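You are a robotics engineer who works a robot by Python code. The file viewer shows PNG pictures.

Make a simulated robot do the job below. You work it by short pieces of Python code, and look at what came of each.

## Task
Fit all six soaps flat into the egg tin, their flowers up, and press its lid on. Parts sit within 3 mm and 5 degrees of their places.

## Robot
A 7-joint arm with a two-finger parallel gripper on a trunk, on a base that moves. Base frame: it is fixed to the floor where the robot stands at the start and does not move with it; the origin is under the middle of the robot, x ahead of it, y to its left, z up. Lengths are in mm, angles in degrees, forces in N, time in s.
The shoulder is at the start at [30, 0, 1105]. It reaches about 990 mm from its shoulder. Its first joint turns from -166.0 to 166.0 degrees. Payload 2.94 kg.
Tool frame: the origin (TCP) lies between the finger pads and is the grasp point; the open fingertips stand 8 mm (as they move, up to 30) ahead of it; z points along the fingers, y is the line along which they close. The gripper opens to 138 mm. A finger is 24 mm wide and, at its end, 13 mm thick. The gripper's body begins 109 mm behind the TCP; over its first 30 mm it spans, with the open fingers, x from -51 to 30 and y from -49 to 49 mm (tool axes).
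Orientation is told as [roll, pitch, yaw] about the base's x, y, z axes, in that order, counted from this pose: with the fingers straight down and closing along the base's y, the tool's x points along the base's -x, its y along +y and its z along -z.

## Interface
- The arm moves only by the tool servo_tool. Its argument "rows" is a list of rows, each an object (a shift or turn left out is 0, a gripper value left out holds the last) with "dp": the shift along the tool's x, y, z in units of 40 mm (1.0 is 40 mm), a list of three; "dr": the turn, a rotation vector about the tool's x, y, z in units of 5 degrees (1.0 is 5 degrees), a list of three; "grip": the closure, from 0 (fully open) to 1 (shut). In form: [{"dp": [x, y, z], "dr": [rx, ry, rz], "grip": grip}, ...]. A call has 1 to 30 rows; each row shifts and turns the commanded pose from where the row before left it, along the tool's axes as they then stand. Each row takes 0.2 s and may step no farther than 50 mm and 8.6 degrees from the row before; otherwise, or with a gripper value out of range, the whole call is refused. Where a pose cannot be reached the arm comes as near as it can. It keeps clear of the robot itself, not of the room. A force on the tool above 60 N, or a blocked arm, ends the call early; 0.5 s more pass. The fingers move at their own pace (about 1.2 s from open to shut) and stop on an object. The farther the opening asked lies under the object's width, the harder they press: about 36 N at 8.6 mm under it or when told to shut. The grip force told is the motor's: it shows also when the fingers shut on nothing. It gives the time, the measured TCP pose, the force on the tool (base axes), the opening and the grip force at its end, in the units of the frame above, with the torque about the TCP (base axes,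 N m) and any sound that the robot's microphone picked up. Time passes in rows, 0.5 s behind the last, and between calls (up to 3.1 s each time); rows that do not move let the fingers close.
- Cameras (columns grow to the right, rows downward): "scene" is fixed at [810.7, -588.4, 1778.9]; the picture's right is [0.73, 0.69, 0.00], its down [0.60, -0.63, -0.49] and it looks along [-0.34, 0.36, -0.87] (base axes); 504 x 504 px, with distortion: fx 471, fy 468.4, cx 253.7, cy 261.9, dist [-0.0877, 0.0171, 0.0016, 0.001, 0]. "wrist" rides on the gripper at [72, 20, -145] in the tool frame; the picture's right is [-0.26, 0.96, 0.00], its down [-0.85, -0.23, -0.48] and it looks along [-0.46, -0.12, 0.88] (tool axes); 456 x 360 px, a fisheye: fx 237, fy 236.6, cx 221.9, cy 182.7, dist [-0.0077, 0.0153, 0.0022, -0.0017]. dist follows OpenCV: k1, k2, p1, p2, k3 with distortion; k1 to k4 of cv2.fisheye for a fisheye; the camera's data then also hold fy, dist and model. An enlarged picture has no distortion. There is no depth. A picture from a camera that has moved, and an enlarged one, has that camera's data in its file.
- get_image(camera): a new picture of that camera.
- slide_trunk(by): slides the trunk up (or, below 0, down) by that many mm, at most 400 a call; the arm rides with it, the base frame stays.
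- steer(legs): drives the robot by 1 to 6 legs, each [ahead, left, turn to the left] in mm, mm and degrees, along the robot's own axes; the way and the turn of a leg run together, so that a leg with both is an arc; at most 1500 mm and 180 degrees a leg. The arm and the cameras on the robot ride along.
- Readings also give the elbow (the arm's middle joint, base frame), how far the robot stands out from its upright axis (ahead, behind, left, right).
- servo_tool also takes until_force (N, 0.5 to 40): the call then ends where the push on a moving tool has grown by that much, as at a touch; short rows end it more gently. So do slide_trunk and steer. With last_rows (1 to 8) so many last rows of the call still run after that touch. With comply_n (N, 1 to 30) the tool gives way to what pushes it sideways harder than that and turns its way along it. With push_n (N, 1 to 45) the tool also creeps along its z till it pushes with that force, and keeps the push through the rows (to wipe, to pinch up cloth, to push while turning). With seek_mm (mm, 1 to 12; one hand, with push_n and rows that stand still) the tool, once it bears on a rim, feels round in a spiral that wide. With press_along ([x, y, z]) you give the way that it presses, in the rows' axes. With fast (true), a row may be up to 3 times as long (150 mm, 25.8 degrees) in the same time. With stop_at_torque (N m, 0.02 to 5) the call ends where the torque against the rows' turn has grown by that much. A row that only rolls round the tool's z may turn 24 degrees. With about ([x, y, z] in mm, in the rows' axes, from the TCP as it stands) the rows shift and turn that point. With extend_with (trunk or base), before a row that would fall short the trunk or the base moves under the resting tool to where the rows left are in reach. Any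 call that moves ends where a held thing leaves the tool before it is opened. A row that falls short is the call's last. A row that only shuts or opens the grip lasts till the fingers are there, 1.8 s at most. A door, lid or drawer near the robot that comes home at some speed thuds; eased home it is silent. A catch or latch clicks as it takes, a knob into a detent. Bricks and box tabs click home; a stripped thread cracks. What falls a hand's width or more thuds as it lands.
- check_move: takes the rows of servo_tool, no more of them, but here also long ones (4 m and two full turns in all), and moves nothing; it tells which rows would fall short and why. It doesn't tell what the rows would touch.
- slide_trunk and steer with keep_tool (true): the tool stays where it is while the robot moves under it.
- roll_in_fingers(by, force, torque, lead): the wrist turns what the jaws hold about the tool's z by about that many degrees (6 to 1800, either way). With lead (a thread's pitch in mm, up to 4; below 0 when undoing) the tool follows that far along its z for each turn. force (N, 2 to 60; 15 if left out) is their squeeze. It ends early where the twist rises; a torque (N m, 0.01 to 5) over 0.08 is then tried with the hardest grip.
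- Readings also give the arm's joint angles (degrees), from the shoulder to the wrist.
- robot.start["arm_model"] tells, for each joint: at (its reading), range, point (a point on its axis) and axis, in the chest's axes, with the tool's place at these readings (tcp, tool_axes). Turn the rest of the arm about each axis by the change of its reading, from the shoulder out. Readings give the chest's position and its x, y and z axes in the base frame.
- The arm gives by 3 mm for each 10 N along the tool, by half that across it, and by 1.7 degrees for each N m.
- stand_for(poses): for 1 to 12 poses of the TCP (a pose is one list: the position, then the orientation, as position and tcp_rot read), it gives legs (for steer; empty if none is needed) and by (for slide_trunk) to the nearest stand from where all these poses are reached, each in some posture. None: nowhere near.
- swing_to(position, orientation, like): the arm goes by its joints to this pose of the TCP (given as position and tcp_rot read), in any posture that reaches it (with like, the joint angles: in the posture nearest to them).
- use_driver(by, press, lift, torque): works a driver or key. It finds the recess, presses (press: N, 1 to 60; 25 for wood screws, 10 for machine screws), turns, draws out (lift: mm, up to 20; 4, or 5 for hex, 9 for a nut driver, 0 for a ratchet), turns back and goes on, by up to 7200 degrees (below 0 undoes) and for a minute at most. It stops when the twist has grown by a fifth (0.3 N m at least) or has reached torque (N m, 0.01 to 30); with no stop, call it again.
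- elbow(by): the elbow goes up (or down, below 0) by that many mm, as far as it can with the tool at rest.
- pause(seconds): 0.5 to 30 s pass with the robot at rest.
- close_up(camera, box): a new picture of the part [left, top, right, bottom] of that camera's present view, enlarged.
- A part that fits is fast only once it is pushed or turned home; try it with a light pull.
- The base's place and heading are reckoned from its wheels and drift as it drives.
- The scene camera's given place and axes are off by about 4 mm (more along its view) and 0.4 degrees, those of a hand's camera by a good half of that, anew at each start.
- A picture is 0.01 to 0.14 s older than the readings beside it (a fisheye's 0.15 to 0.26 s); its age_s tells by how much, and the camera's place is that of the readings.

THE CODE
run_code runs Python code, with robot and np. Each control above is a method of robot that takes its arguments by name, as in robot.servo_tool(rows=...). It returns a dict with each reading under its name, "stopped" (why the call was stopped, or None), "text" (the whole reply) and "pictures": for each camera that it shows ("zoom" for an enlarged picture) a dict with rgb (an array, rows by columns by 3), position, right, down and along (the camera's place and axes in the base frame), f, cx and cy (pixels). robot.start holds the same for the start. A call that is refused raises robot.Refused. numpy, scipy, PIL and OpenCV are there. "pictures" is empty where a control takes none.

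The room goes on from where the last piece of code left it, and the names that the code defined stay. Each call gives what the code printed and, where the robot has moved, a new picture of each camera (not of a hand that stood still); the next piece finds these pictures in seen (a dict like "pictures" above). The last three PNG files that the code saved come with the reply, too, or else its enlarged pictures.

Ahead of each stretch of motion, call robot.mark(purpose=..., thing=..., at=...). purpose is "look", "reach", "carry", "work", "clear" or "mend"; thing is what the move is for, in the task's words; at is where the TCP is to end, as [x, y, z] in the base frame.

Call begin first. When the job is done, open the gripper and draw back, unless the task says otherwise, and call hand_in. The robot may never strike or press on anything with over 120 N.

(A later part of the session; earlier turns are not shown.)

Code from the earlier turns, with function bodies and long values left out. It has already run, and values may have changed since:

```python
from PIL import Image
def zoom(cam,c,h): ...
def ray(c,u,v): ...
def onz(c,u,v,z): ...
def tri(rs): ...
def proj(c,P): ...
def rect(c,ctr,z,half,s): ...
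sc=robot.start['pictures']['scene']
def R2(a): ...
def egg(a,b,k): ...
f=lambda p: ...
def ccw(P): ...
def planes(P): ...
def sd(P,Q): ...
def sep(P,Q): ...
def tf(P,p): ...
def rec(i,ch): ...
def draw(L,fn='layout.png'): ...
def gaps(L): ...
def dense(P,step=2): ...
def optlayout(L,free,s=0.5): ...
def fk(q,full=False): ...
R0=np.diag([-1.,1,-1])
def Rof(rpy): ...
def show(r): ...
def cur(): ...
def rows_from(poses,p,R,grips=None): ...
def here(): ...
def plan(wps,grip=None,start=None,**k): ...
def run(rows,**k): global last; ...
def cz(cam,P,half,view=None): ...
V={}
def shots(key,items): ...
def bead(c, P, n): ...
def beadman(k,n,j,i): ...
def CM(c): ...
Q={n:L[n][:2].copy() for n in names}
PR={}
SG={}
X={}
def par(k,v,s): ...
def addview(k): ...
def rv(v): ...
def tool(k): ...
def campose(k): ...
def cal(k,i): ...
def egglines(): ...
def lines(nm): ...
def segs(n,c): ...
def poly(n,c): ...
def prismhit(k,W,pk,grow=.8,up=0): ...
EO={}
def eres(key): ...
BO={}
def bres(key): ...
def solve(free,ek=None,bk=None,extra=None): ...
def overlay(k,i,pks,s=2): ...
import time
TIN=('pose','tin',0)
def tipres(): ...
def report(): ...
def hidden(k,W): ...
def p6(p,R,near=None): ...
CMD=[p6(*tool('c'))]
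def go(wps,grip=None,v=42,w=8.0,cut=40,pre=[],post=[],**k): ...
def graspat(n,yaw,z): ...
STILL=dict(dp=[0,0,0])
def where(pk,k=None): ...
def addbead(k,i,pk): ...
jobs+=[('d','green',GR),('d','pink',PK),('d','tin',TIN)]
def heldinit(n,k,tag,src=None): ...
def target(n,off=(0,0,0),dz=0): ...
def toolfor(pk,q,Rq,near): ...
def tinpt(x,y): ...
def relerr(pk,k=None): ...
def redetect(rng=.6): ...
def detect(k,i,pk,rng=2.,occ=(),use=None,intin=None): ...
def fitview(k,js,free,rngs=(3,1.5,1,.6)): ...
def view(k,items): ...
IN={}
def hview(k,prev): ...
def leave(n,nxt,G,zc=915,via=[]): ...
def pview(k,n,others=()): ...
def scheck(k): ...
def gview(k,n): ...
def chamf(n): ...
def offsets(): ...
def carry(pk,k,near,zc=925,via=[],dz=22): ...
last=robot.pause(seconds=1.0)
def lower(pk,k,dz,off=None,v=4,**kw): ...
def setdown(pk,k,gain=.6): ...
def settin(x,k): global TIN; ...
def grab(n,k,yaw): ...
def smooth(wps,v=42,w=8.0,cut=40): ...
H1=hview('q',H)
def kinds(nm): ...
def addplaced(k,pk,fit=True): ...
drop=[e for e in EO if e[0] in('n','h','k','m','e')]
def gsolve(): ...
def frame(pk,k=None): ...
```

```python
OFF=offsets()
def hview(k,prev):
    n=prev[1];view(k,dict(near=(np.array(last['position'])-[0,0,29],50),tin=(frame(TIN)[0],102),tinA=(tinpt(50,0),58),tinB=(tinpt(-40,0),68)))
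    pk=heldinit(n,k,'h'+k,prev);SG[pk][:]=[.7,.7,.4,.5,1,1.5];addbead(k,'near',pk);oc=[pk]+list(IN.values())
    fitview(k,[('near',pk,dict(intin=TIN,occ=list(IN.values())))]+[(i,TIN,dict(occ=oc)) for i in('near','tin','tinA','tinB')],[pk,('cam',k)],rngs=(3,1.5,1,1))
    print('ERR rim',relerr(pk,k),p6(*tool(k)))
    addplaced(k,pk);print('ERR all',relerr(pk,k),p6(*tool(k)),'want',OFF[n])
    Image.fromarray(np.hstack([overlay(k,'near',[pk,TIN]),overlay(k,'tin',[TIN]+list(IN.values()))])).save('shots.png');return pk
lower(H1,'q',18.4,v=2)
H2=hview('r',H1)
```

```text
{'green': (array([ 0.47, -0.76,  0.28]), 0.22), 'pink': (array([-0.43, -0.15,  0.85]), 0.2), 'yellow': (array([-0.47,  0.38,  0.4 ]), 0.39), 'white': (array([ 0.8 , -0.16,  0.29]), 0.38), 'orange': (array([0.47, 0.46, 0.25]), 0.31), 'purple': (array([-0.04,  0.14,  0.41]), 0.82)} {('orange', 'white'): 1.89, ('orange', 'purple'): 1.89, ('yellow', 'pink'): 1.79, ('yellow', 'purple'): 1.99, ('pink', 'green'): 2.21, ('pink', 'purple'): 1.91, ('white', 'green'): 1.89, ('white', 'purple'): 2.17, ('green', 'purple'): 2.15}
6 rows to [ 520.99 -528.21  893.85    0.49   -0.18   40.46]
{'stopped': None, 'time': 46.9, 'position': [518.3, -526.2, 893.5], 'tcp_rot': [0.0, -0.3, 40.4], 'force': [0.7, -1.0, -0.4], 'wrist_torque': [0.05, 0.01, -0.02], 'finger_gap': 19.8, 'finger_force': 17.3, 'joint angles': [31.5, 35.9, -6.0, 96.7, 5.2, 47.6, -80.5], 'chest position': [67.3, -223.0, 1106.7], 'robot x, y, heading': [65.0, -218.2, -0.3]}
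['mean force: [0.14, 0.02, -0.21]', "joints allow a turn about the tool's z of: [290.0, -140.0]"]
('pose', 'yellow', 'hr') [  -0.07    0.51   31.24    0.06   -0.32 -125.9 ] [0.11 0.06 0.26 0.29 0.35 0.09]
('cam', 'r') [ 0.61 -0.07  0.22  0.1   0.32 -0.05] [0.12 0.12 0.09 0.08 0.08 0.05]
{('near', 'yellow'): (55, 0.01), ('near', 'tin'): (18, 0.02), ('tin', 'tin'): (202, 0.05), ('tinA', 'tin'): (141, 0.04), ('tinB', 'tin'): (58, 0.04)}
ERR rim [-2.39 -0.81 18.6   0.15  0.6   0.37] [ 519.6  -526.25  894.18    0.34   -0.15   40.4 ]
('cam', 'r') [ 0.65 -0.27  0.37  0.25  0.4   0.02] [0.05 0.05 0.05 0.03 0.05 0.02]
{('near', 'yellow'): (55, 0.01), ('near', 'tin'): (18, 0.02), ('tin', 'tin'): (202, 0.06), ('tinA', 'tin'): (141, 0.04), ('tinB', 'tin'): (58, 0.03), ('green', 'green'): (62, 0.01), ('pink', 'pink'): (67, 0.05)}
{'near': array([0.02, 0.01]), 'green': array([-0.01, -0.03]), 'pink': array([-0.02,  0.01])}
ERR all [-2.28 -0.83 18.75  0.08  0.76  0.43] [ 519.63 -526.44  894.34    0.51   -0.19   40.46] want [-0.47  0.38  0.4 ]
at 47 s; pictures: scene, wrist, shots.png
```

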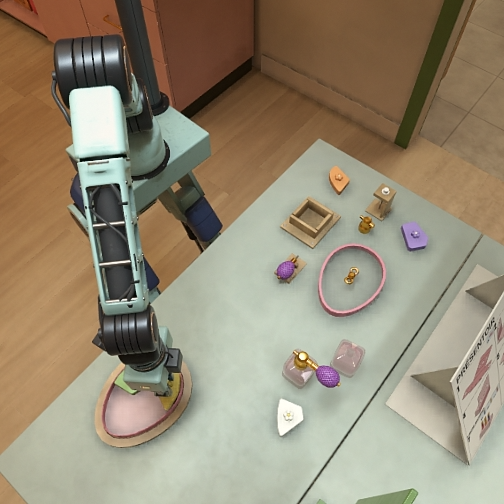

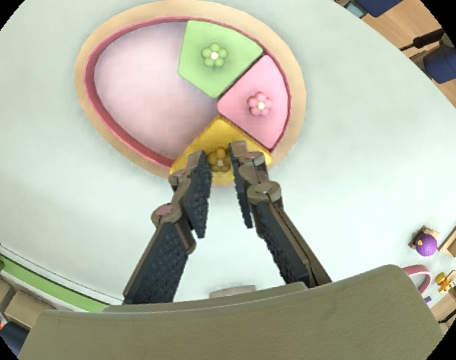

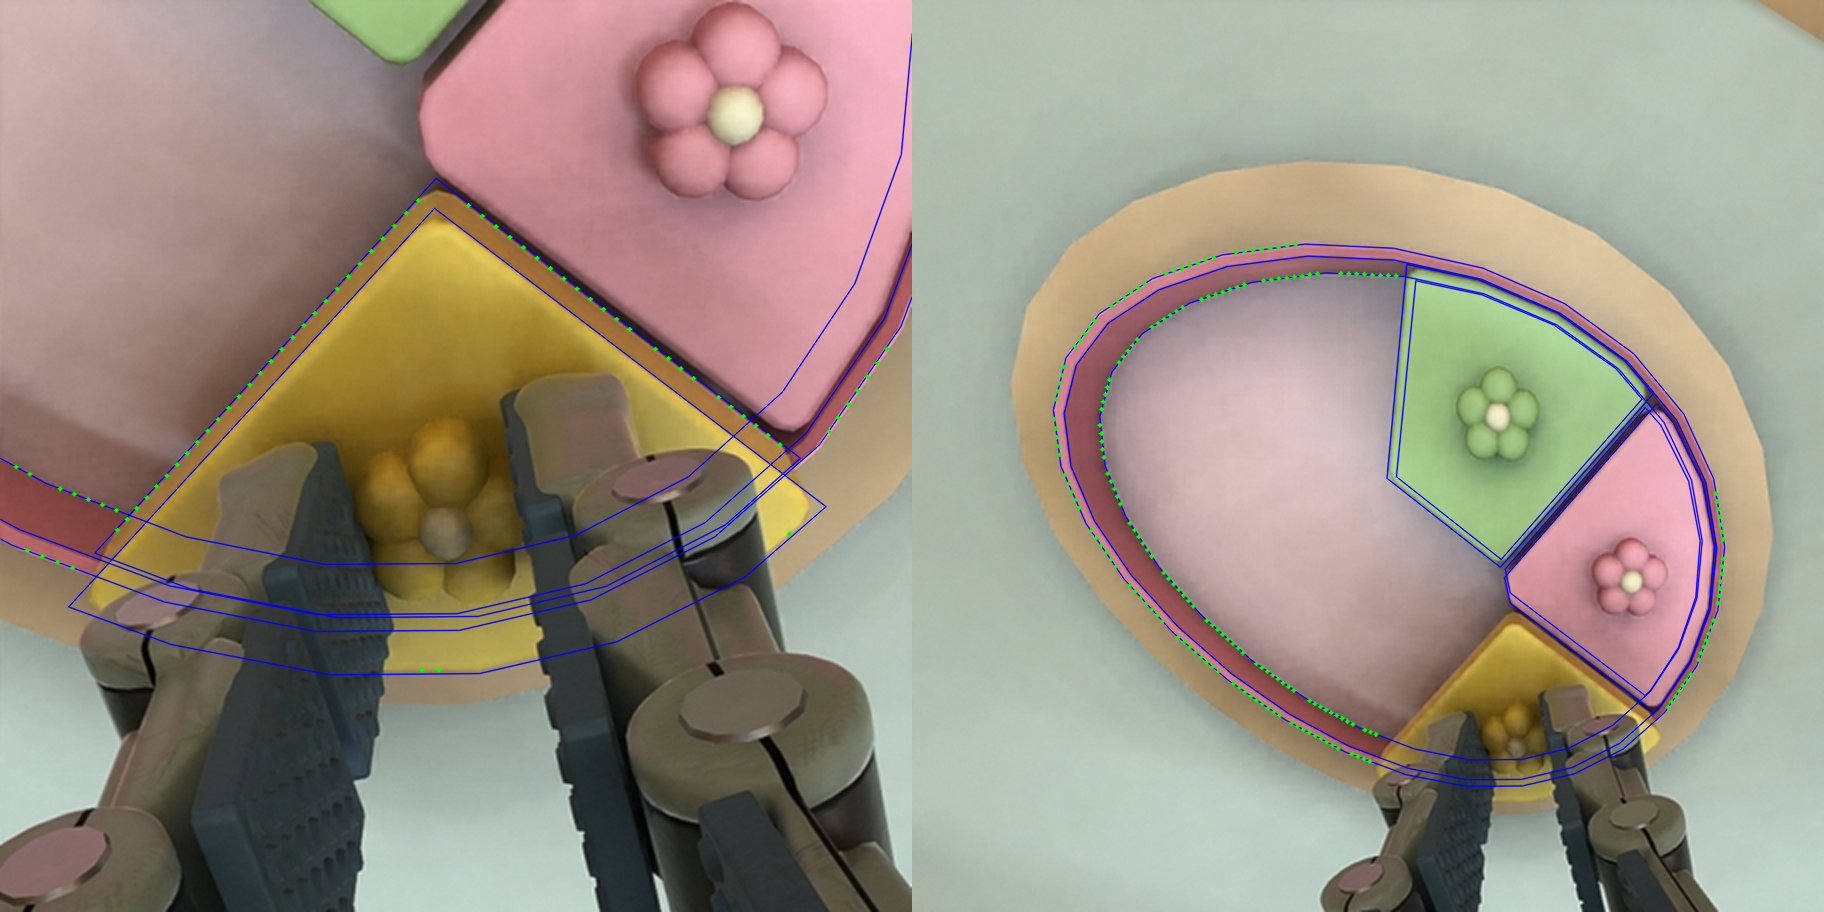

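```python
def part(pk,k,g):
    e=relerr(pk,k)[[0,1,5]];return e+np.array(g)*(OFF[pk[1]]-e)
lower(H2,'r',3.0,off=part(H2,'r',.62),v=3.5)
H3=hview('t',H2)
```

```text
7 rows to [ 520.46 -527.51  878.58    0.51   -0.19   40.44]
{'stopped': None, 'time': 48.9, 'position': [520.8, -527.2, 878.4], 'tcp_rot': [0.0, -0.3, 40.4], 'force': [0.6, 0.2, -0.3], 'wrist_torque': [-0.06, 0.03, 0.01], 'finger_gap': 19.8, 'finger_force': 17.1, 'joint angles': [31.7, 37.6, -5.7, 96.8, 5.3, 45.9, -80.6], 'chest position': [67.3, -223.0, 1106.7], 'robot x, y, heading': [65.0, -218.2, -0.3]}
['mean force: [-0.44, 0.05, -0.23]', "joints allow a turn about the tool's z of: [290.0, -140.0]"]
('pose', 'yellow', 'ht') [  -0.06    0.63   31.22   -0.04   -0.37 -125.99] [0.14 0.12 0.3  0.36 0.4  0.12]
('cam', 't') [-0.65  0.48 -0.05  0.02  0.28 -0.11] [0.08 0.1  0.08 0.08 0.07 0.04]
{('near', 'yellow'): (32, 0.0), ('near', 'tin'): (18, 0.05), ('tin', 'tin'): (221, 0.05), ('tinA', 'tin'): (150, 0.04), ('tinB', 'tin'): (71, 0.04)}
ERR rim [-1.3  -0.21  2.86  0.28  0.46  0.24] [ 520.33 -527.32  878.42    0.25   -0.13   40.35]
('cam', 't') [-0.59  0.26  0.12  0.21  0.42 -0.03] [0.04 0.04 0.05 0.03 0.05 0.02]
{('near', 'yellow'): (32, 0.0), ('near', 'tin'): (18, 0.06), ('tin', 'tin'): (221, 0.06), ('tinA', 'tin'): (150, 0.04), ('tinB', 'tin'): (71, 0.04), ('green', 'green'): (62, 0.02), ('pink', 'pink'): (74, 0.02)}
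{'near': array([-0.01,  0.01]), 'green': array([-0.03, -0.08]), 'pink': array([-0.07, -0.05])}
ERR all [-1.19 -0.23  3.03  0.17  0.66  0.32] [ 520.39 -527.54  878.59    0.48   -0.15   40.44] want [-0.47  0.38  0.4 ]
at 49 s; pictures: scene, wrist, shots.png
```

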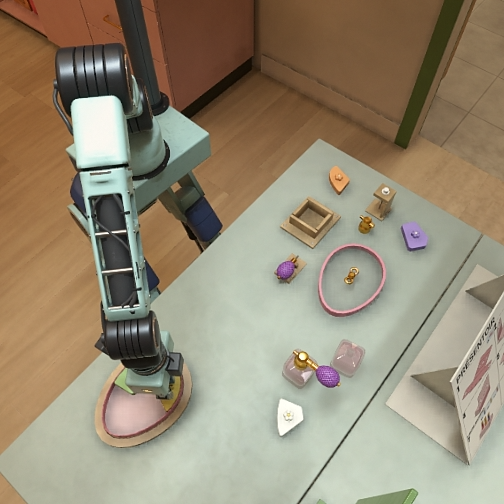

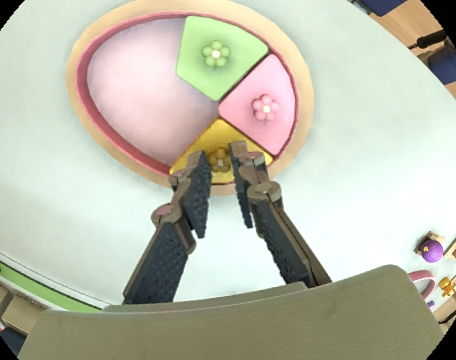

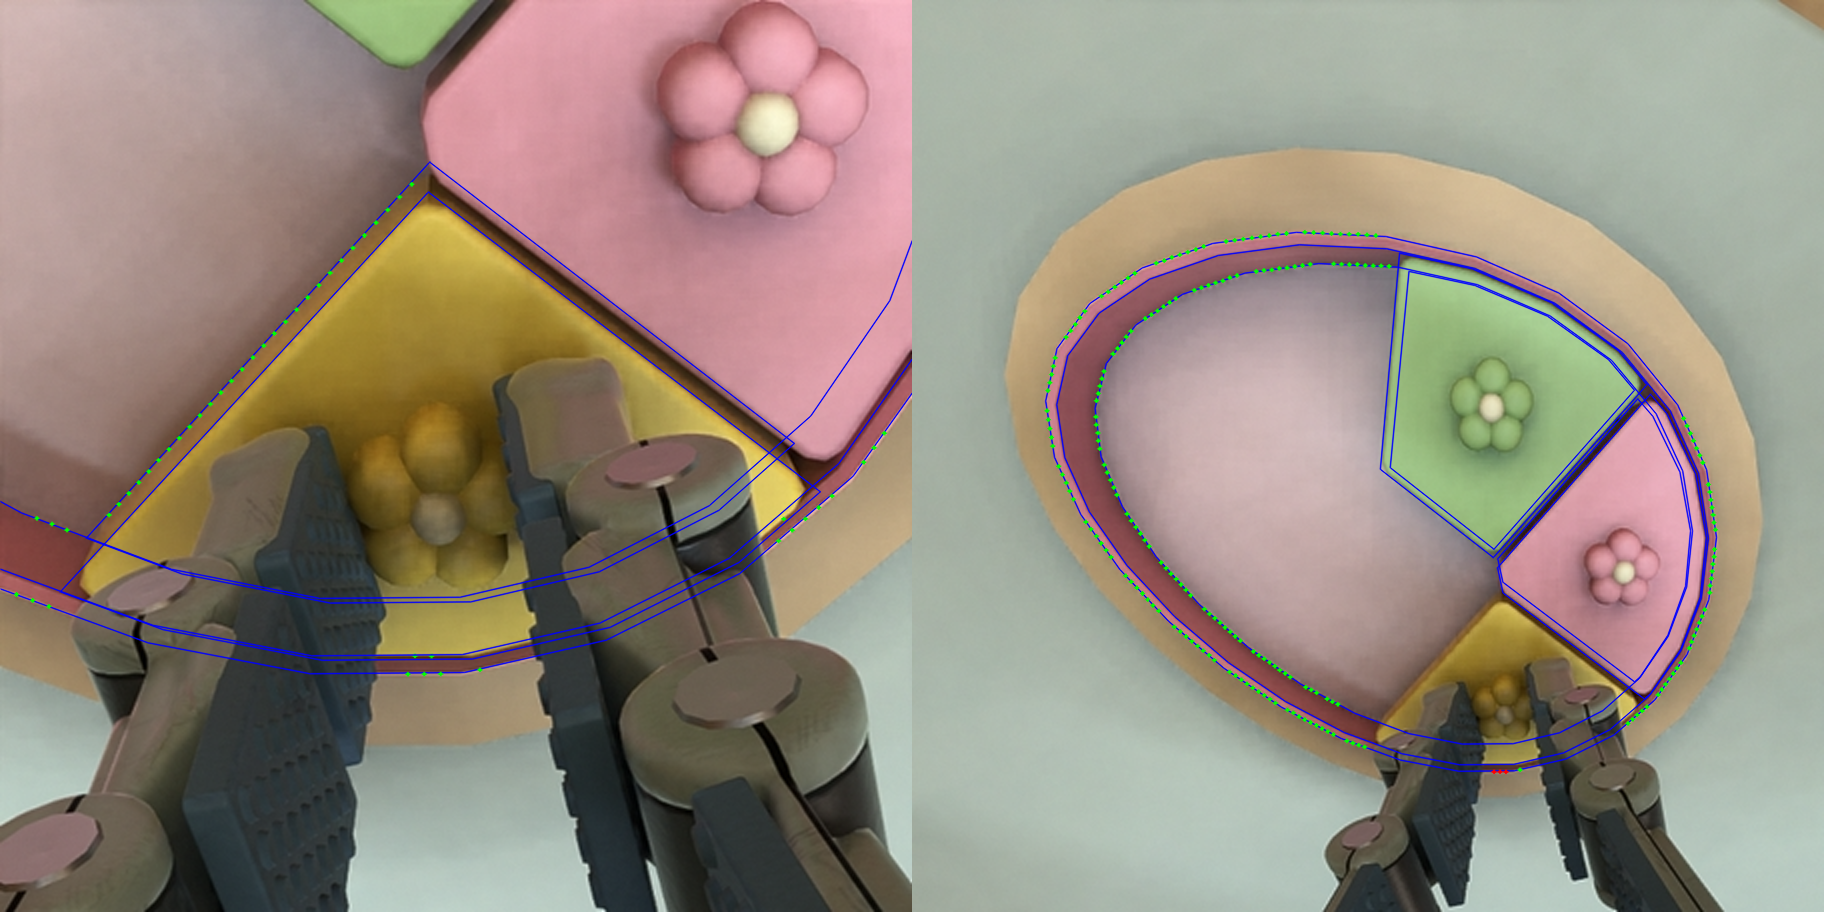

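```python
def setdown(pk,k,gain=.6):
    n=pk[1];e=relerr(pk,k);CMD[0]=p6(*tool(k));R=tool(k)[1]
    d=frame(TIN)[1]@np.r_[gain*(OFF[n][:2]-e[:2]),-(e[2]-.4)];a=R.T@(d*[1,1,.5])/40;b=R.T@(d*[0,0,.5])/40
    run([dict(dp=[float(v) for v in a]),dict(dp=[float(v) for v in b]),STILL,STILL]);CMD[0][:3]+=d;CMD[0][3:5]=last['tcp_rot'][:2]
    q,R=frame(pk,k);q=q+d;key=('pose',n,1);par(key,[q[0],q[1],np.degrees(np.arctan2(R[1,0],R[0,0]))],[1,1,1.5]);IN[n]=key
G=graspat('purple',90,868);print(G)
ck=robot.check_move(rows=plan([[520,-527,935,42],[G[0],G[1],945,G[3]],G],start=CMD[0])[0])['text'];print(ck)
setdown(H3,'t',.3)
if abs(last['force'][2])<6 and ck.startswith('every'):
    leave('yellow','purple soap',G,zc=935)
    pview('u','purple',('orange',));settin(scheck('s3'),'3')
```

```text
[671.9648493040404, 125.54836277406082, 868.0, 89.54852648158328]
every row is in reach
{'stopped': None, 'time': 49.8, 'position': [519.7, -526.8, 877.1], 'tcp_rot': [-0.1, -0.2, 40.7], 'force': [0.4, -0.6, 2.8], 'wrist_torque': [-0.12, 0.04, 0.02], 'finger_gap': 19.8, 'finger_force': 17.6, 'joint angles': [31.7, 38.0, -5.8, 96.7, 5.3, 45.5, -80.6], 'chest position': [67.1, -222.9, 1106.8], 'robot x, y, heading': [65.0, -218.2, -0.3]}
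['mean force: [0.92, -0.47, 2.37]', "joints allow a turn about the tool's z of: [290.0, -140.0]"]
{'stopped': None, 'time': 50.8, 'position': [520.3, -528.4, 875.0], 'tcp_rot': [0.0, -0.2, 40.7], 'force': [0.8, 0.4, 0.5], 'wrist_torque': [0.0, 0.0, 0.02], 'finger_gap': 24.4, 'finger_force': 0.1, 'joint angles': [31.7, 38.0, -5.8, 96.8, 5.3, 45.3, -80.6], 'chest position': [67.2, -223.0, 1106.7], 'robot x, y, heading': [65.0, -218.2, -0.3]}
['mean force: [-0.03, 0.1, 1.64]', "joints allow a turn about the tool's z of: [290.0, -140.0]"]
23 rows
{'stopped': None, 'time': 55.9, 'position': [665.5, 125.8, 886.6], 'tcp_rot': [0.1, 0.0, 89.8], 'force': [0.2, -0.1, -0.4], 'wrist_torque': [0.03, 0.0, -0.03], 'finger_gap': 33.4, 'finger_force': 0.1, 'joint angles': [-26.5, 60.7, 11.9, 51.3, -11.0, 69.0, -53.4], 'chest position': [67.2, -223.0, 1106.7], 'robot x, y, heading': [65.0, -218.2, -0.3]}
['mean force: [-0.41, -0.38, -0.14]', "joints allow a turn about the tool's z of: [250.0, -130.0]"]
('cam', 'u') [-0.21  0.73 -0.35 -0.01  0.27 -0.02] [0.09 0.13 0.17 0.13 0.06 0.02]
{('purple', 'purple'): (60, 0.03), ('orange', 'orange'): (53, 0.07)}
[665.9  126.86 885.87   0.46  -0.04  89.75]
('pose', 'tin', 's3') [ 488.82 -575.55  -86.02] [0.02 0.02 0.04]
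{('green', 'tin'): (76, 0.11), ('pink', 'tin'): (35, 0.03), ('tin0', 'tin'): (115, 0.07), ('tin1', 'tin'): (46, 0.07), ('yellow', 'tin'): (17, 0.02)}
tin moved [ 0.09 -0.01 -0.15]
('pose', 'green', 1) [ 448.91 -564.64  -85.48] [0.04 0.03 0.1 ]
('pose', 'pink', 1) [ 467.65 -515.64  -84.86] [0.06 0.03 0.12]
('pose', 'yellow', 1) [ 520.49 -527.68  -85.33] [0.03 0.03 0.09]
{('green', 'tin'): (76, 0.11), ('pink', 'tin'): (35, 0.03), ('tin0', 'tin'): (115, 0.07), ('tin1', 'tin'): (46, 0.07), ('yellow', 'tin'): (17, 0.02), ('green', 'green'): (62, 0.04), ('pink', 'pink'): (41, 0.03), ('yellow', 'yellow'): (54, 0.0)}
PLACE green [ 0.43 -0.76  0.39]
PLACE pink [-0.53 -0.12  1.01]
PLACE yellow [-0.24  0.27  0.54]
IN TIN green [ 0.52 -0.88  0.54]
IN TIN pink [-0.5  -0.37  1.16]
IN TIN yellow [-0.35  0.06  0.69]
at 56 s; pictures: scene, wrist, shots.png, sc.png
```

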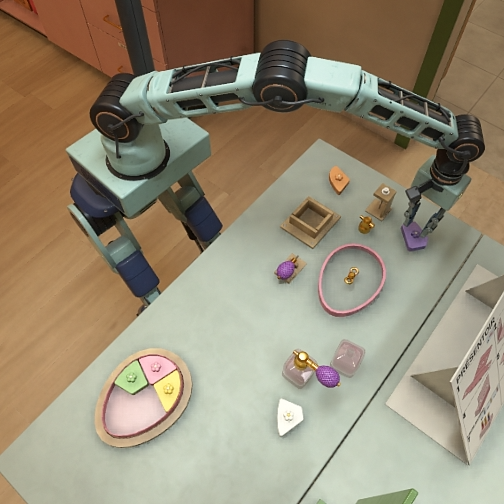

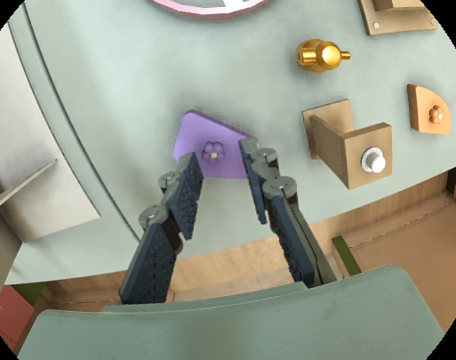

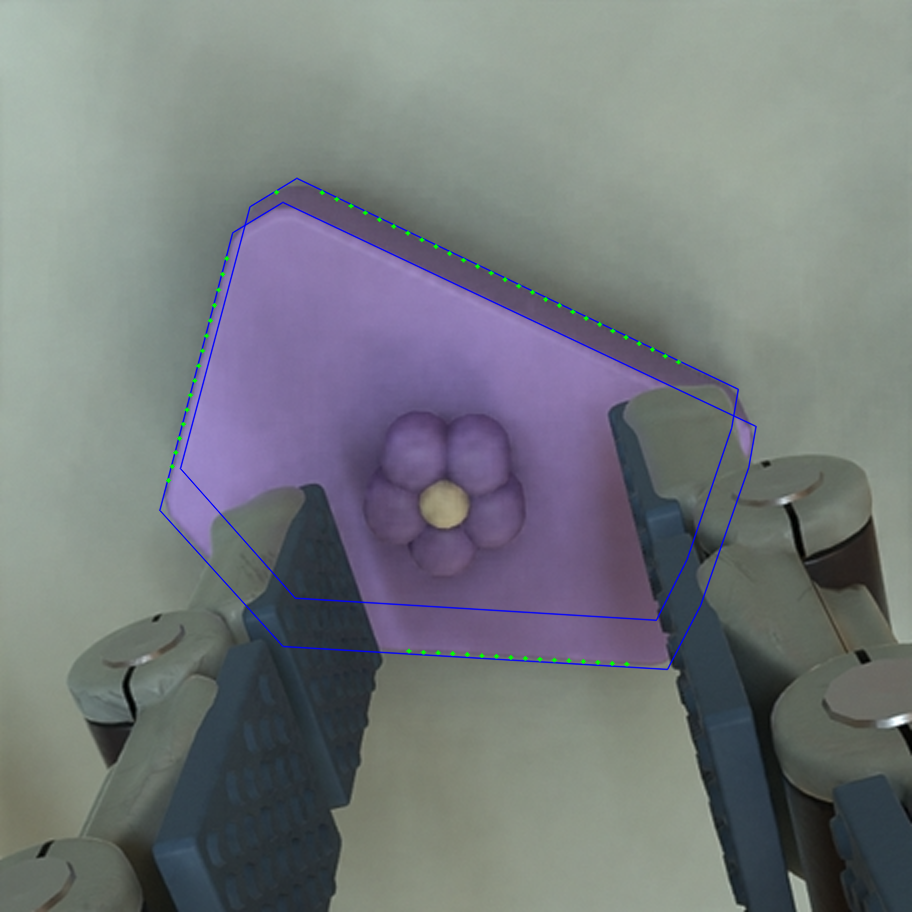

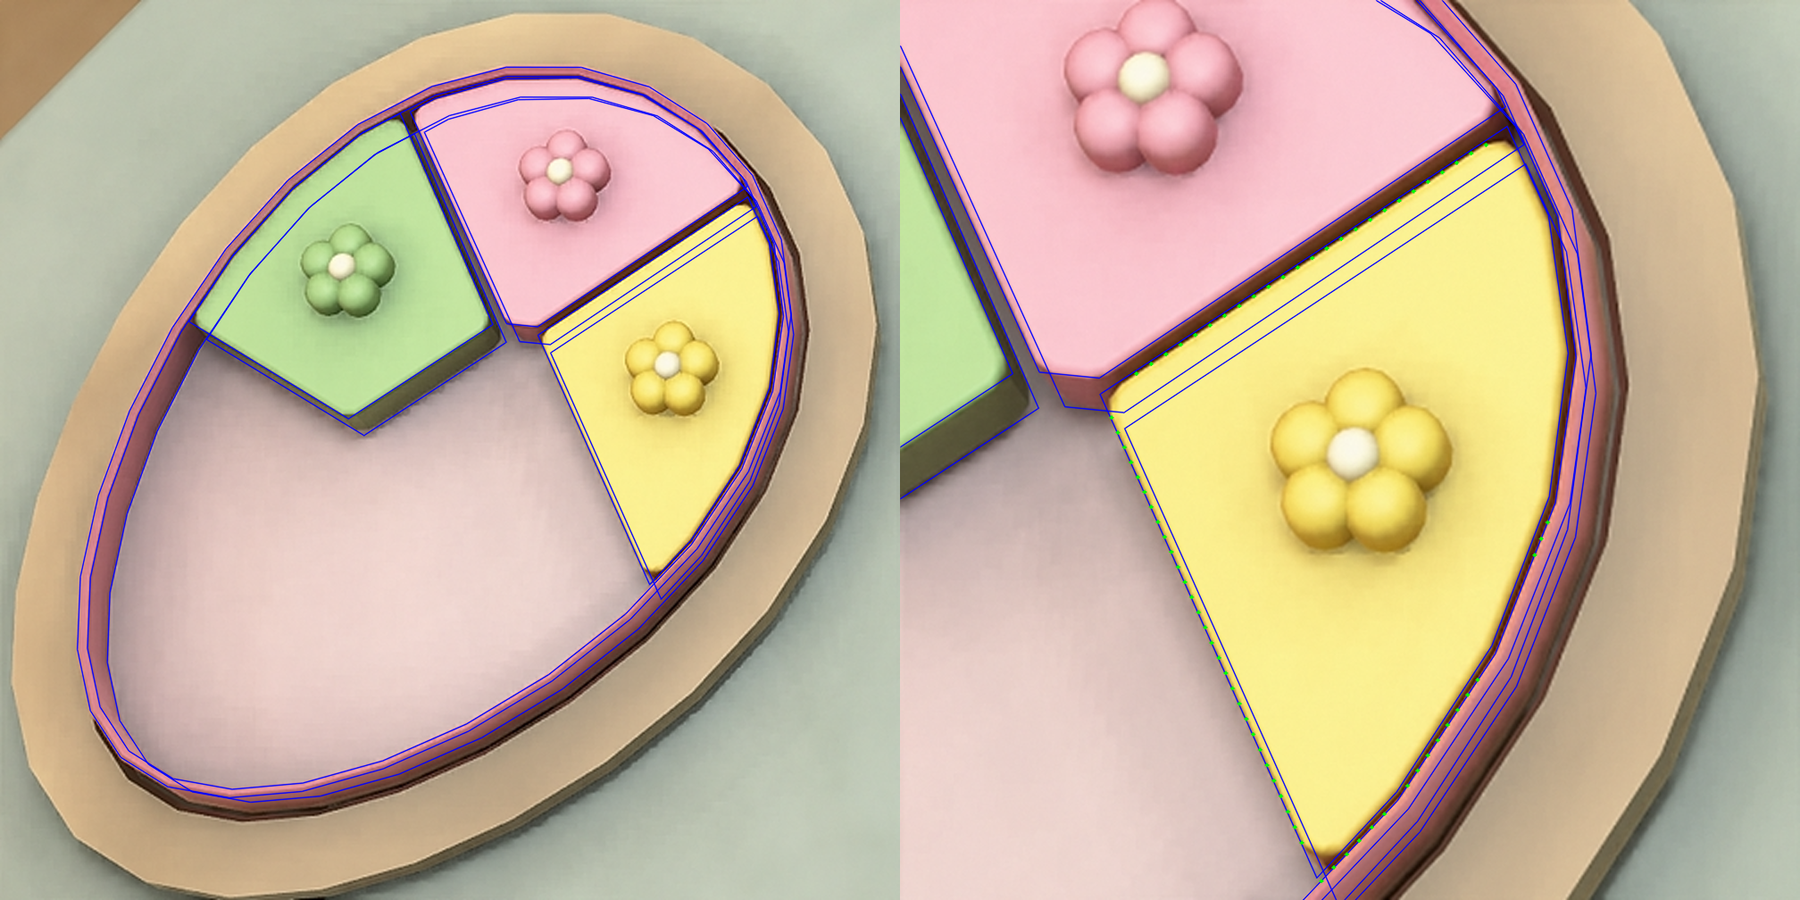

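```python
def scheck(k):
    global TIN
    cs=cal('s','tin')|{a:sc[a] for a in('f','fy','cx','cy','dist','model')}
    V[k]={n:dict(zoom('scene',np.round(proj(cs,where(pk))[0]),26),cam='scene') for n,pk in IN.items()}
    for i,c in enumerate([(125,418),(163,378)]): V[k]['tin%d'%i]=dict(zoom('scene',c,32),cam='scene')
    V[k]['tin']=dict(zoom('scene',(144,397),50),cam='scene')
    for D in(EO,BO):
        for e in [e for e in D if e[0]==k]: del D[e]
    old=dict(IN);x0=X[TIN].copy();TIN=('pose','tin','t'+k);par(TIN,x0,[.7,.7,.5])
    for n in IN: IN[n]=('pose',n,'i'+k);par(IN[n],X[old[n]].copy(),[1,1,1.5]);addbead(k,n,IN[n])
    solve(list(IN.values()),ek=[],bk=[e for e in BO if e[0]==k])
    fitview(k,[(n,pk,dict(intin=TIN,occ=[q for q in IN.values() if q!=pk])) for n,pk in IN.items()],list(IN.values()),rngs=(1,.7,.6))
    fitview(k,[(i,TIN,dict(occ=list(IN.values()))) for i in('tin0','tin1')],[TIN],rngs=(1.5,1,1));print('tin moved',X[TIN]-x0)
    for n,pk in IN.items(): print('PLACE',n,relerr(pk)[[0,1,5]])
    Image.fromarray(overlay(k,'tin',[TIN]+list(IN.values()))).save('sc.png')
scheck('s3');gsolve();print(X['pose','purple',0],X['pose','orange',0],p6(*tool('u')))
def grab(n,k,yaw):
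    CMD[0]=p6(*tool(k));CMD[0][3:5]=(CMD[0][3:5]+last['tcp_rot'][:2])/2;G=graspat(n,yaw,X['ztop'][0]+28.9);c=CMD[0]
    robot.mark(purpose='reach',thing=n+' soap',at=G[:3])
    d=np.array(G[:2])-c[:2];G[:2]=c[:2]+d*max(.7,1-.7/np.linalg.norm(d))
    r=go([[G[0],G[1],c[2]-7,G[3]],G],v=6,cut=3,until_force=4)
    if not r['stopped']: run([dict(grip=.895),STILL])
grab('purple','u',90)
H=gview('v','purple');OFF=offsets()
```

```text
('pose', 'green', 'is3') [ 448.91 -564.64  -85.5 ] [0.04 0.03 0.1 ]
('pose', 'pink', 'is3') [ 467.65 -515.63  -84.85] [0.06 0.03 0.12]
('pose', 'yellow', 'is3') [ 520.49 -527.69  -85.32] [0.03 0.03 0.09]
{('green', 'green'): (62, 0.04), ('pink', 'pink'): (41, 0.03), ('yellow', 'yellow'): (54, 0.01)}
('pose', 'tin', 'ts3') [ 488.74 -575.47  -85.84] [0.02 0.03 0.05]
{('green', 'green'): (62, 0.04), ('pink', 'pink'): (41, 0.03), ('yellow', 'yellow'): (54, 0.01), ('tin0', 'tin'): (112, 0.05), ('tin1', 'tin'): (33, 0.05)}
tin moved [-0.08  0.08  0.18]
PLACE green [ 0.48 -0.76  0.35]
PLACE pink [-0.47 -0.1   0.99]
PLACE yellow [-0.15  0.27  0.52]
11 s {'gw': array([1.04]), 'g': array([1.38]), 't': array([1.93]), 'r': array([1.29]), 'ztop': array([836.75]), 'h': array([15.76]), 'zrim': array([845.96]), 'depth': array([17.2]), 'zb': array([8.23]), 'mount': array([-3.64, -0.69,  3.09, -0.26,  0.23,  0.03]), 'tip': array([27.77, 19.64, 11.84]), 'zi': array([-1.02]), 'o2': array([0.16]), 'zin': array([0.51])}
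{'s': array([-4.38,  4.53,  0.84,  0.02,  0.07, -0.28]), 'a': array([ 0.13, -0.12,  0.08, -0.06, -0.11, -0.  ]), 'b': array([-0.58, -0.39,  0.04,  0.11,  0.38, -0.09]), 'c': array([ 1.07, -0.87,  1.61,  0.12,  0.2 , -0.02]), 'd': array([-0.54, -0.63, -0.29, -0.03,  0.27,  0.11]), 'f': array([ 0.77,  0.39,  0.35,  0.06,  0.06, -0.19]), 'g': array([ 0.53,  1.09,  0.14,  0.04, -0.03,  0.12]), 'i': array([-0.22, -0.24, -0.16,  0.14,  0.  ,  0.1 ]), 'j': array([ 0.,  0.,  0.,  0., -0.,  0.]), 'l': array([-0.14, -0.42, -0.41,  0.05,  0.06,  0.1 ]), 'o': array([-0.03,  0.37, -1.  , -0.01,  0.02,  0.03]), 'p': array([-0.,  0., -0.,  0.,  0., -0.]), 'q': array([ 0.67,  0.11, -0.51,  0.06,  0.26, -0.11]), 'r': array([ 0.57, -0.12,  0.23,  0.09,  0.24, -0.05]), 't': array([-0.7 ,  0.43, -0.02,  0.  ,  0.2 , -0.12]), 'u': array([-0.16,  0.25, -0.21, -0.02,  0.17, -0.01])}
[671.43 123.9   71.54] [ 429.1   136.25 -171.5 ] [665.95 126.38 886.     0.36  -0.03  89.76]
6 rows to [671.42 125.34 865.65   0.     0.    89.54]
{'stopped': None, 'time': 57.6, 'position': [673.4, 125.8, 866.2], 'tcp_rot': [0.0, -0.1, 89.7], 'force': [-0.6, 0.8, 2.1], 'wrist_torque': [-0.04, 0.04, -0.01], 'finger_gap': 33.4, 'finger_force': 0.0, 'joint angles': [-26.4, 63.4, 11.7, 49.5, -11.2, 68.0, -53.9], 'chest position': [67.1, -223.1, 1106.8], 'robot x, y, heading': [65.0, -218.2, -0.3]}
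["joints allow a turn about the tool's z of: [250.0, -130.0]"]
{'stopped': None, 'time': 58.6, 'position': [672.8, 126.9, 864.1], 'tcp_rot': [0.0, -0.1, 89.8], 'force': [-0.7, 1.2, 2.1], 'wrist_torque': [0.0, 0.04, 0.04], 'finger_gap': 19.4, 'finger_force': 17.5, 'joint angles': [-26.4, 63.3, 11.7, 49.7, -11.3, 67.8, -53.9], 'chest position': [67.0, -223.1, 1106.7], 'robot x, y, heading': [65.0, -218.2, -0.3]}
['mean force: [0.04, 0.11, 2.03]', "joints allow a turn about the tool's z of: [250.0, -130.0]"]
('pose', 'purple', 'hv') [  1.65   0.13  28.36  -0.09   0.22 -18.38] [0.07 0.06 0.21 0.33 0.34 0.12]
{('near', 'purple'): (52, 0.0)}
{'green': (array([ 0.5 , -0.88,  0.38]), 0.09), 'pink': (array([-0.53, -0.22,  1.02]), 0.03), 'yellow': (array([-0.21,  0.22,  0.54]), 0.5), 'white': (array([ 0.86, -0.23,  0.29]), 0.3), 'orange': (array([0.63, 0.4 , 0.17]), 0.24), 'purple': (array([0.16, 0.01, 0.45]), 0.87)} {('orange', 'white'): 1.8, ('orange', 'purple'): 1.74, ('yellow', 'pink'): 1.7, ('yellow', 'purple'): 1.81, ('pink', 'green'): 2.21, ('pink', 'purple'): 2.03, ('white', 'green'): 1.82, ('white', 'purple'): 1.95, ('green', 'purple'): 2.13}
at 59 s; pictures: scene, wrist, sc.png, shots.png
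```

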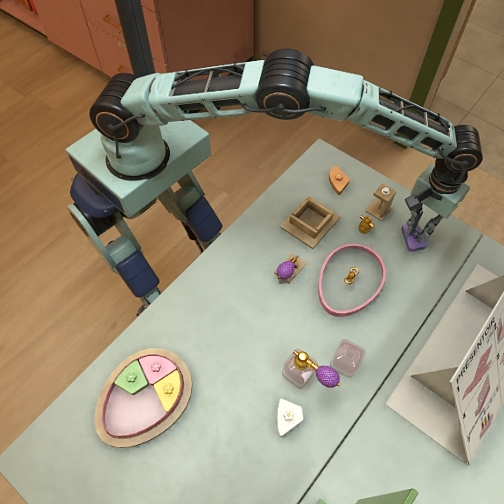

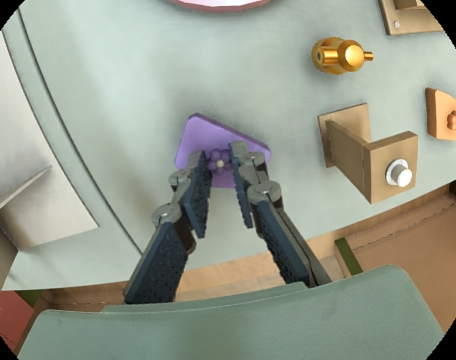

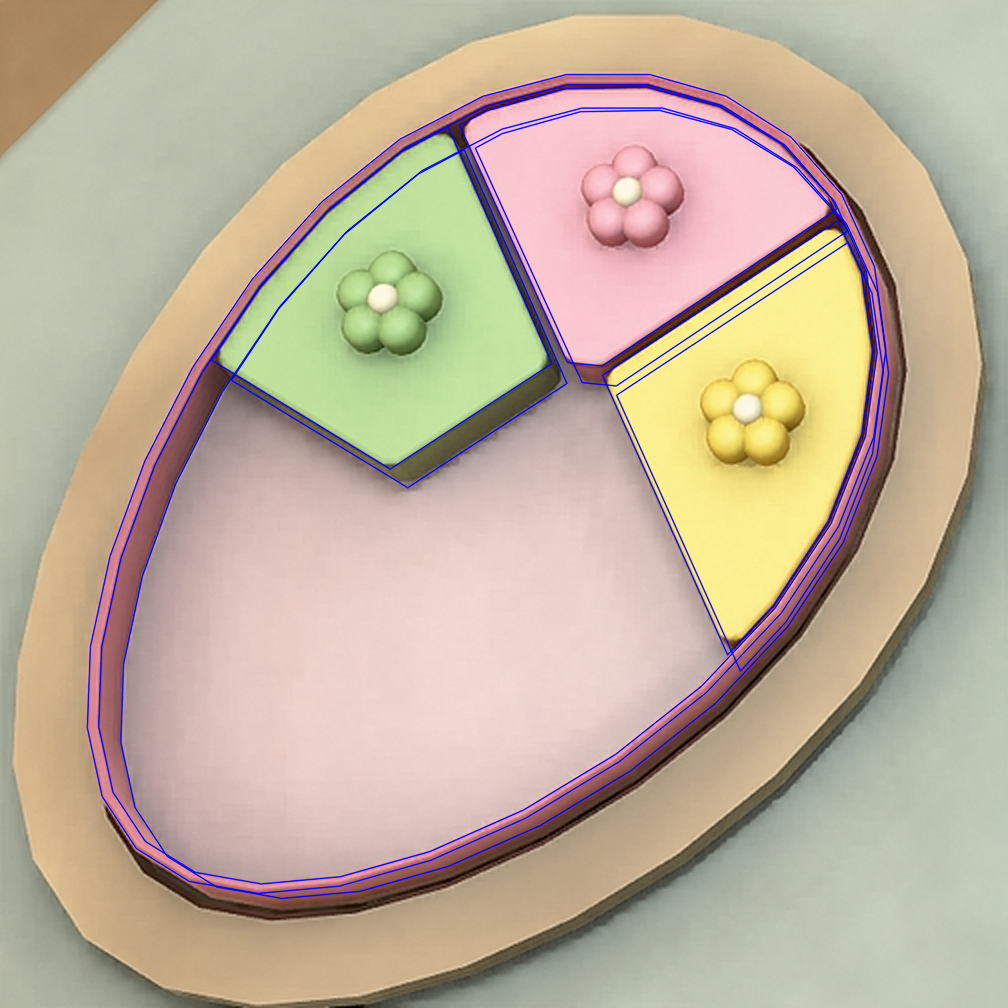

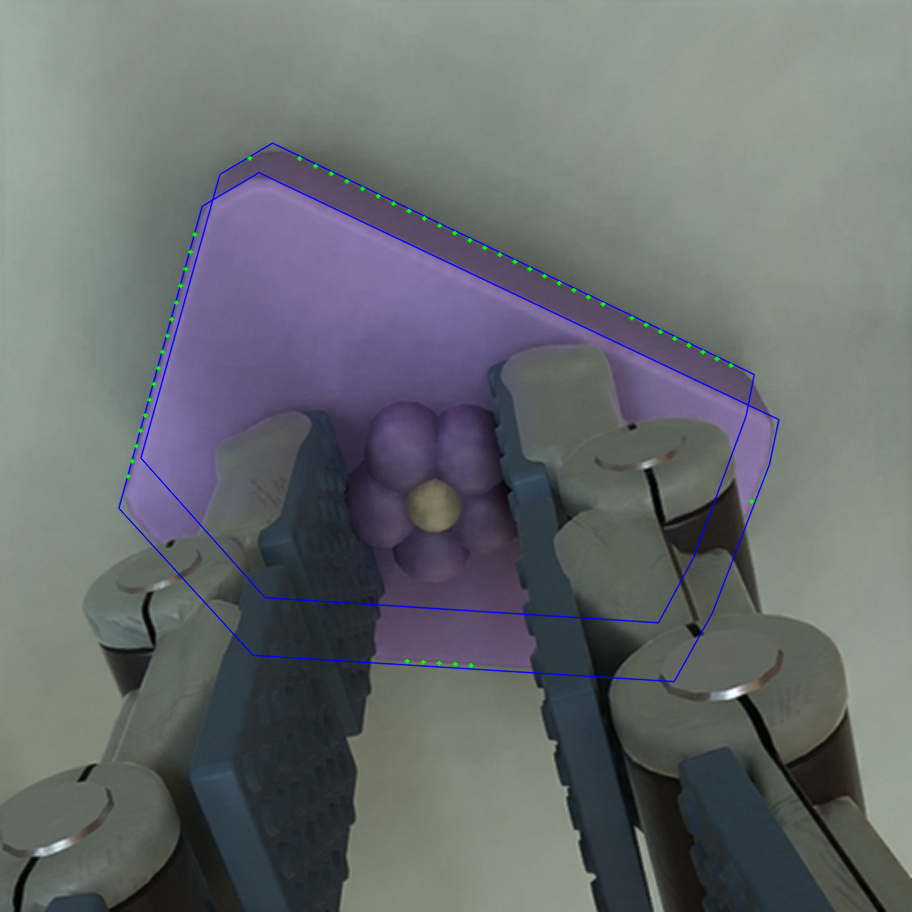

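```python
carry(H,'v',-68,zc=945,via=[[560,-300,950,-8]],dz=27)
H1=hview('w',H)
```

```text
26 rows to [ 512.75 -577.51  899.88    0.      0.    -67.04]
{'stopped': None, 'time': 64.3, 'position': [511.4, -579.3, 899.6], 'tcp_rot': [0.2, -0.1, -67.0], 'force': [0.3, -0.2, 0.5], 'wrist_torque': [0.0, -0.01, 0.0], 'finger_gap': 19.4, 'finger_force': 17.1, 'joint angles': [21.6, 41.7, -27.7, 90.4, 22.8, 53.5, 9.9], 'chest position': [67.3, -223.1, 1106.7], 'robot x, y, heading': [65.0, -218.2, -0.3]}
['mean force: [0.25, -0.55, -0.76]', "joints allow a turn about the tool's z of: [190.0, -240.0]"]
('pose', 'purple', 'hw') [  1.65   0.16  28.21   0.01   0.35 -18.36] [0.07 0.06 0.19 0.34 0.38 0.12]
('cam', 'w') [-0.37  0.24  0.05  0.23  0.06 -0.09] [0.15 0.15 0.08 0.08 0.11 0.05]
{('near', 'purple'): (52, 0.01), ('near', 'tin'): (19, 0.14), ('tin', 'tin'): (92, 0.05), ('tinA', 'tin'): (43, 0.0), ('tinB', 'tin'): (67, 0.05)}
ERR rim [ 1.29 -1.56 27.38  0.09  0.51  0.37] [ 511.15 -578.87  900.1     0.24    0.11  -67.14]
('cam', 'w') [ 0.    0.73  0.06  0.05  0.3  -0.02] [0.07 0.05 0.06 0.04 0.05 0.02]
{('near', 'purple'): (52, 0.01), ('near', 'tin'): (19, 0.18), ('tin', 'tin'): (92, 0.06), ('tinA', 'tin'): (43, 0.04), ('tinB', 'tin'): (67, 0.06), ('green', 'green'): (25, 0.07), ('pink', 'pink'): (41, 0.05), ('yellow', 'yellow'): (85, 0.07)}
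{'near': array([ 0.03, -0.03]), 'green': array([-0.  , -0.02]), 'pink': array([-0.01,  0.09]), 'yellow': array([ 0.01, -0.03])}
ERR all [ 0.92 -1.27 27.38 -0.15  0.35  0.44] [ 511.52 -578.39  900.11   -0.05    0.04  -67.06] want [0.16 0.01 0.45]
at 64 s; pictures: scene, wrist, shots.png
```

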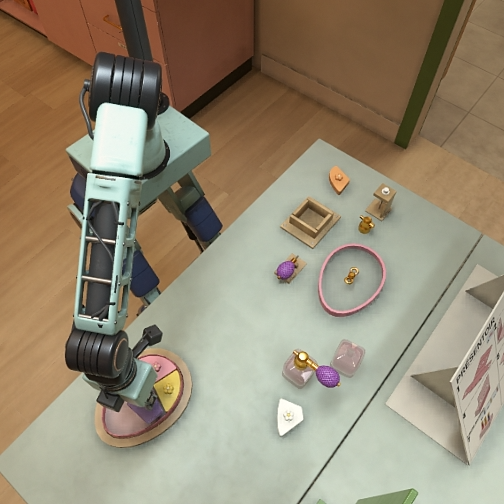

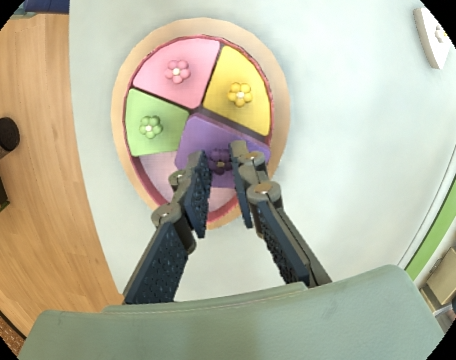

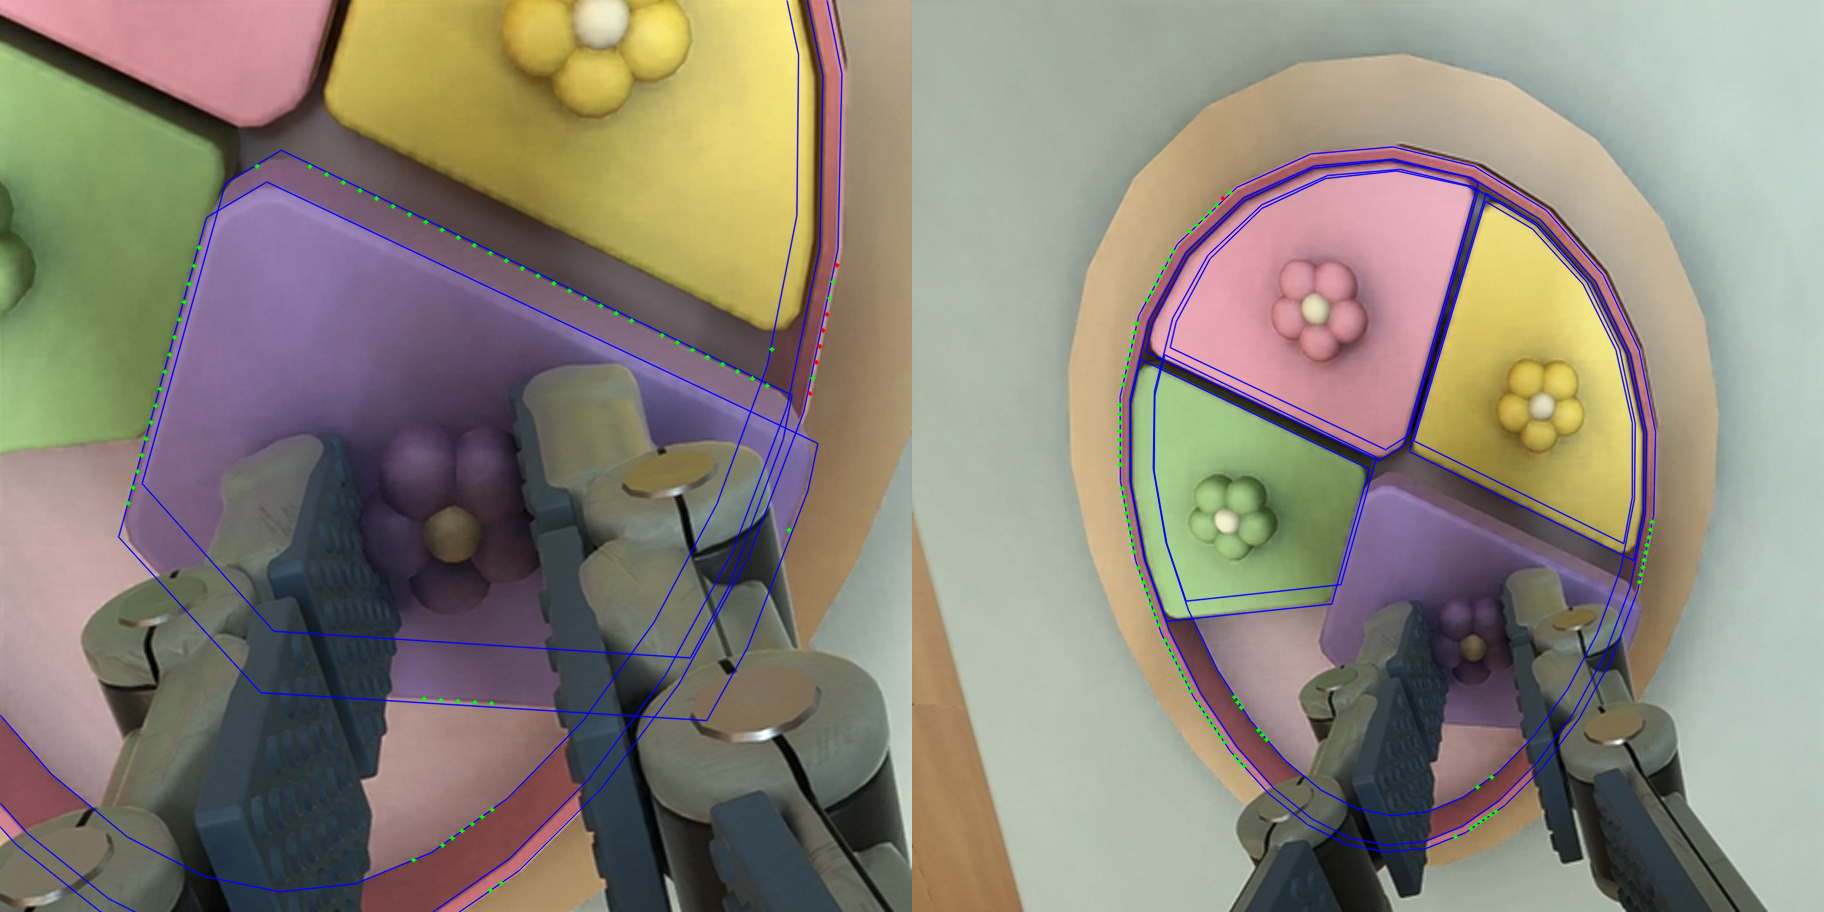

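```python
def clear(pk,k):
    n=pk[1];e=relerr(pk,k)[[0,1,5]];P=tf(chamf(n),e+np.r_[Q[n],0])
    g={m:sep(P,tf(chamf(m),relerr(q)[[0,1,5]]+np.r_[Q[m],0])) for m,q in IN.items()};g['wall']=-sd(poly(*egglines()),P).max()
    print('CLEAR',{a:round(float(b),2) for a,b in g.items() if b<6});return g
lower(H1,'w',18.2,off=part(H1,'w',.5),v=3.5)
H2=hview('x',H1);g=clear(H2,'x')
if min(g.values())>.1:
    lower(H2,'x',3.0,off=part(H2,'x',.7),v=3.5)
    H3=hview('y',H2);g=clear(H3,'y')
```

```text
5 rows to [ 512.14 -577.96  890.93   -0.05    0.04  -67.06]
{'stopped': None, 'time': 65.9, 'position': [512.9, -576.3, 890.4], 'tcp_rot': [0.2, -0.1, -67.0], 'force': [-0.9, -0.7, -0.2], 'wrist_torque': [0.03, 0.01, -0.01], 'finger_gap': 19.4, 'finger_force': 17.5, 'joint angles': [21.7, 42.5, -27.3, 90.6, 23.2, 52.5, 9.8], 'chest position': [67.3, -223.0, 1106.7], 'robot x, y, heading': [65.0, -218.2, -0.3]}
['mean force: [0.12, -0.06, -0.54]', "joints allow a turn about the tool's z of: [190.0, -240.0]"]
('pose', 'purple', 'hx') [  1.66   0.17  28.21   0.05   0.33 -18.33] [0.07 0.06 0.19 0.33 0.37 0.12]
('cam', 'x') [-0.35 -1.49  0.16  0.17  0.06 -0.11] [0.14 0.14 0.09 0.08 0.11 0.06]
{('near', 'purple'): (52, 0.01), ('near', 'tin'): (15, 0.1), ('tin', 'tin'): (90, 0.04), ('tinA', 'tin'): (41, 0.0), ('tinB', 'tin'): (64, 0.05)}
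ERR rim [ 1.   -0.42 18.02  0.1   0.46  0.46] [ 512.28 -578.48  890.75    0.19    0.08  -67.08]
('cam', 'x') [-0.01 -1.14  0.18  0.05  0.28 -0.06] [0.07 0.04 0.06 0.04 0.06 0.02]
{('near', 'purple'): (52, 0.01), ('near', 'tin'): (15, 0.22), ('tin', 'tin'): (90, 0.06), ('tinA', 'tin'): (41, 0.03), ('tinB', 'tin'): (64, 0.05), ('green', 'green'): (30, 0.11), ('pink', 'pink'): (41, 0.06), ('yellow', 'yellow'): (85, 0.07)}
{'near': array([ 0.  , -0.01]), 'green': array([0.1 , 0.03]), 'pink': array([0.07, 0.05]), 'yellow': array([-0.04, -0.02])}
ERR all [ 0.72 -0.17 18.04 -0.13  0.36  0.5 ] [ 512.62 -578.13  890.77   -0.06    0.05  -67.03] want [0.16 0.01 0.45]
CLEAR {'green': 2.1, 'pink': 2.41, 'yellow': 2.43, 'wall': 0.84}
7 rows to [ 512.71 -577.72  875.73   -0.06    0.05  -67.07]
{'stopped': None, 'time': 67.9, 'position': [512.3, -577.8, 875.2], 'tcp_rot': [0.2, -0.1, -67.0], 'force': [-0.5, -1.5, -0.6], 'wrist_torque': [-0.04, 0.01, -0.02], 'finger_gap': 19.4, 'finger_force': 16.9, 'joint angles': [22.1, 43.8, -26.7, 90.9, 23.8, 50.9, 9.3], 'chest position': [67.3, -223.0, 1106.7], 'robot x, y, heading': [65.0, -218.2, -0.3]}
['mean force: [0.45, 0.21, -0.88]', "joints allow a turn about the tool's z of: [190.0, -240.0]"]
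('pose', 'purple', 'hy') [  1.65   0.17  28.21   0.04   0.29 -18.16] [0.12 0.09 0.25 0.36 0.37 0.26]
('cam', 'y') [ 0.2  -0.37  0.88  0.24  0.07 -0.05] [0.11 0.12 0.08 0.08 0.11 0.06]
{('near', 'purple'): (23, 0.03), ('near', 'tin'): (22, 0.05), ('tin', 'tin'): (95, 0.04), ('tinA', 'tin'): (41, 0.04), ('tinB', 'tin'): (77, 0.05)}
ERR rim [ 1.29 -0.3   3.52  0.15  0.43  0.66] [ 512.39 -578.76  876.25    0.24    0.07  -67.05]
('cam', 'y') [ 0.5  -0.    0.84  0.08  0.33 -0.02] [0.05 0.04 0.05 0.04 0.05 0.02]
{('near', 'purple'): (23, 0.03), ('near', 'tin'): (22, 0.14), ('tin', 'tin'): (95, 0.05), ('tinA', 'tin'): (41, 0.03), ('tinB', 'tin'): (77, 0.05), ('green', 'green'): (43, 0.05), ('pink', 'pink'): (41, 0.02), ('yellow', 'yellow'): (84, 0.05)}
{'near': array([0.01, 0.  ]), 'green': array([-0.02, -0.02]), 'pink': array([0.03, 0.09]), 'yellow': array([0.04, 0.04])}
ERR all [ 1.01 -0.1   3.49 -0.12  0.3   0.69] [ 512.69 -578.39  876.22   -0.06    0.03  -67.02] want [0.16 0.01 0.45]
CLEAR {'green': 2.17, 'pink': 2.7, 'yellow': 2.61, 'wall': 0.64}
at 68 s; pictures: scene, wrist, shots.png
```

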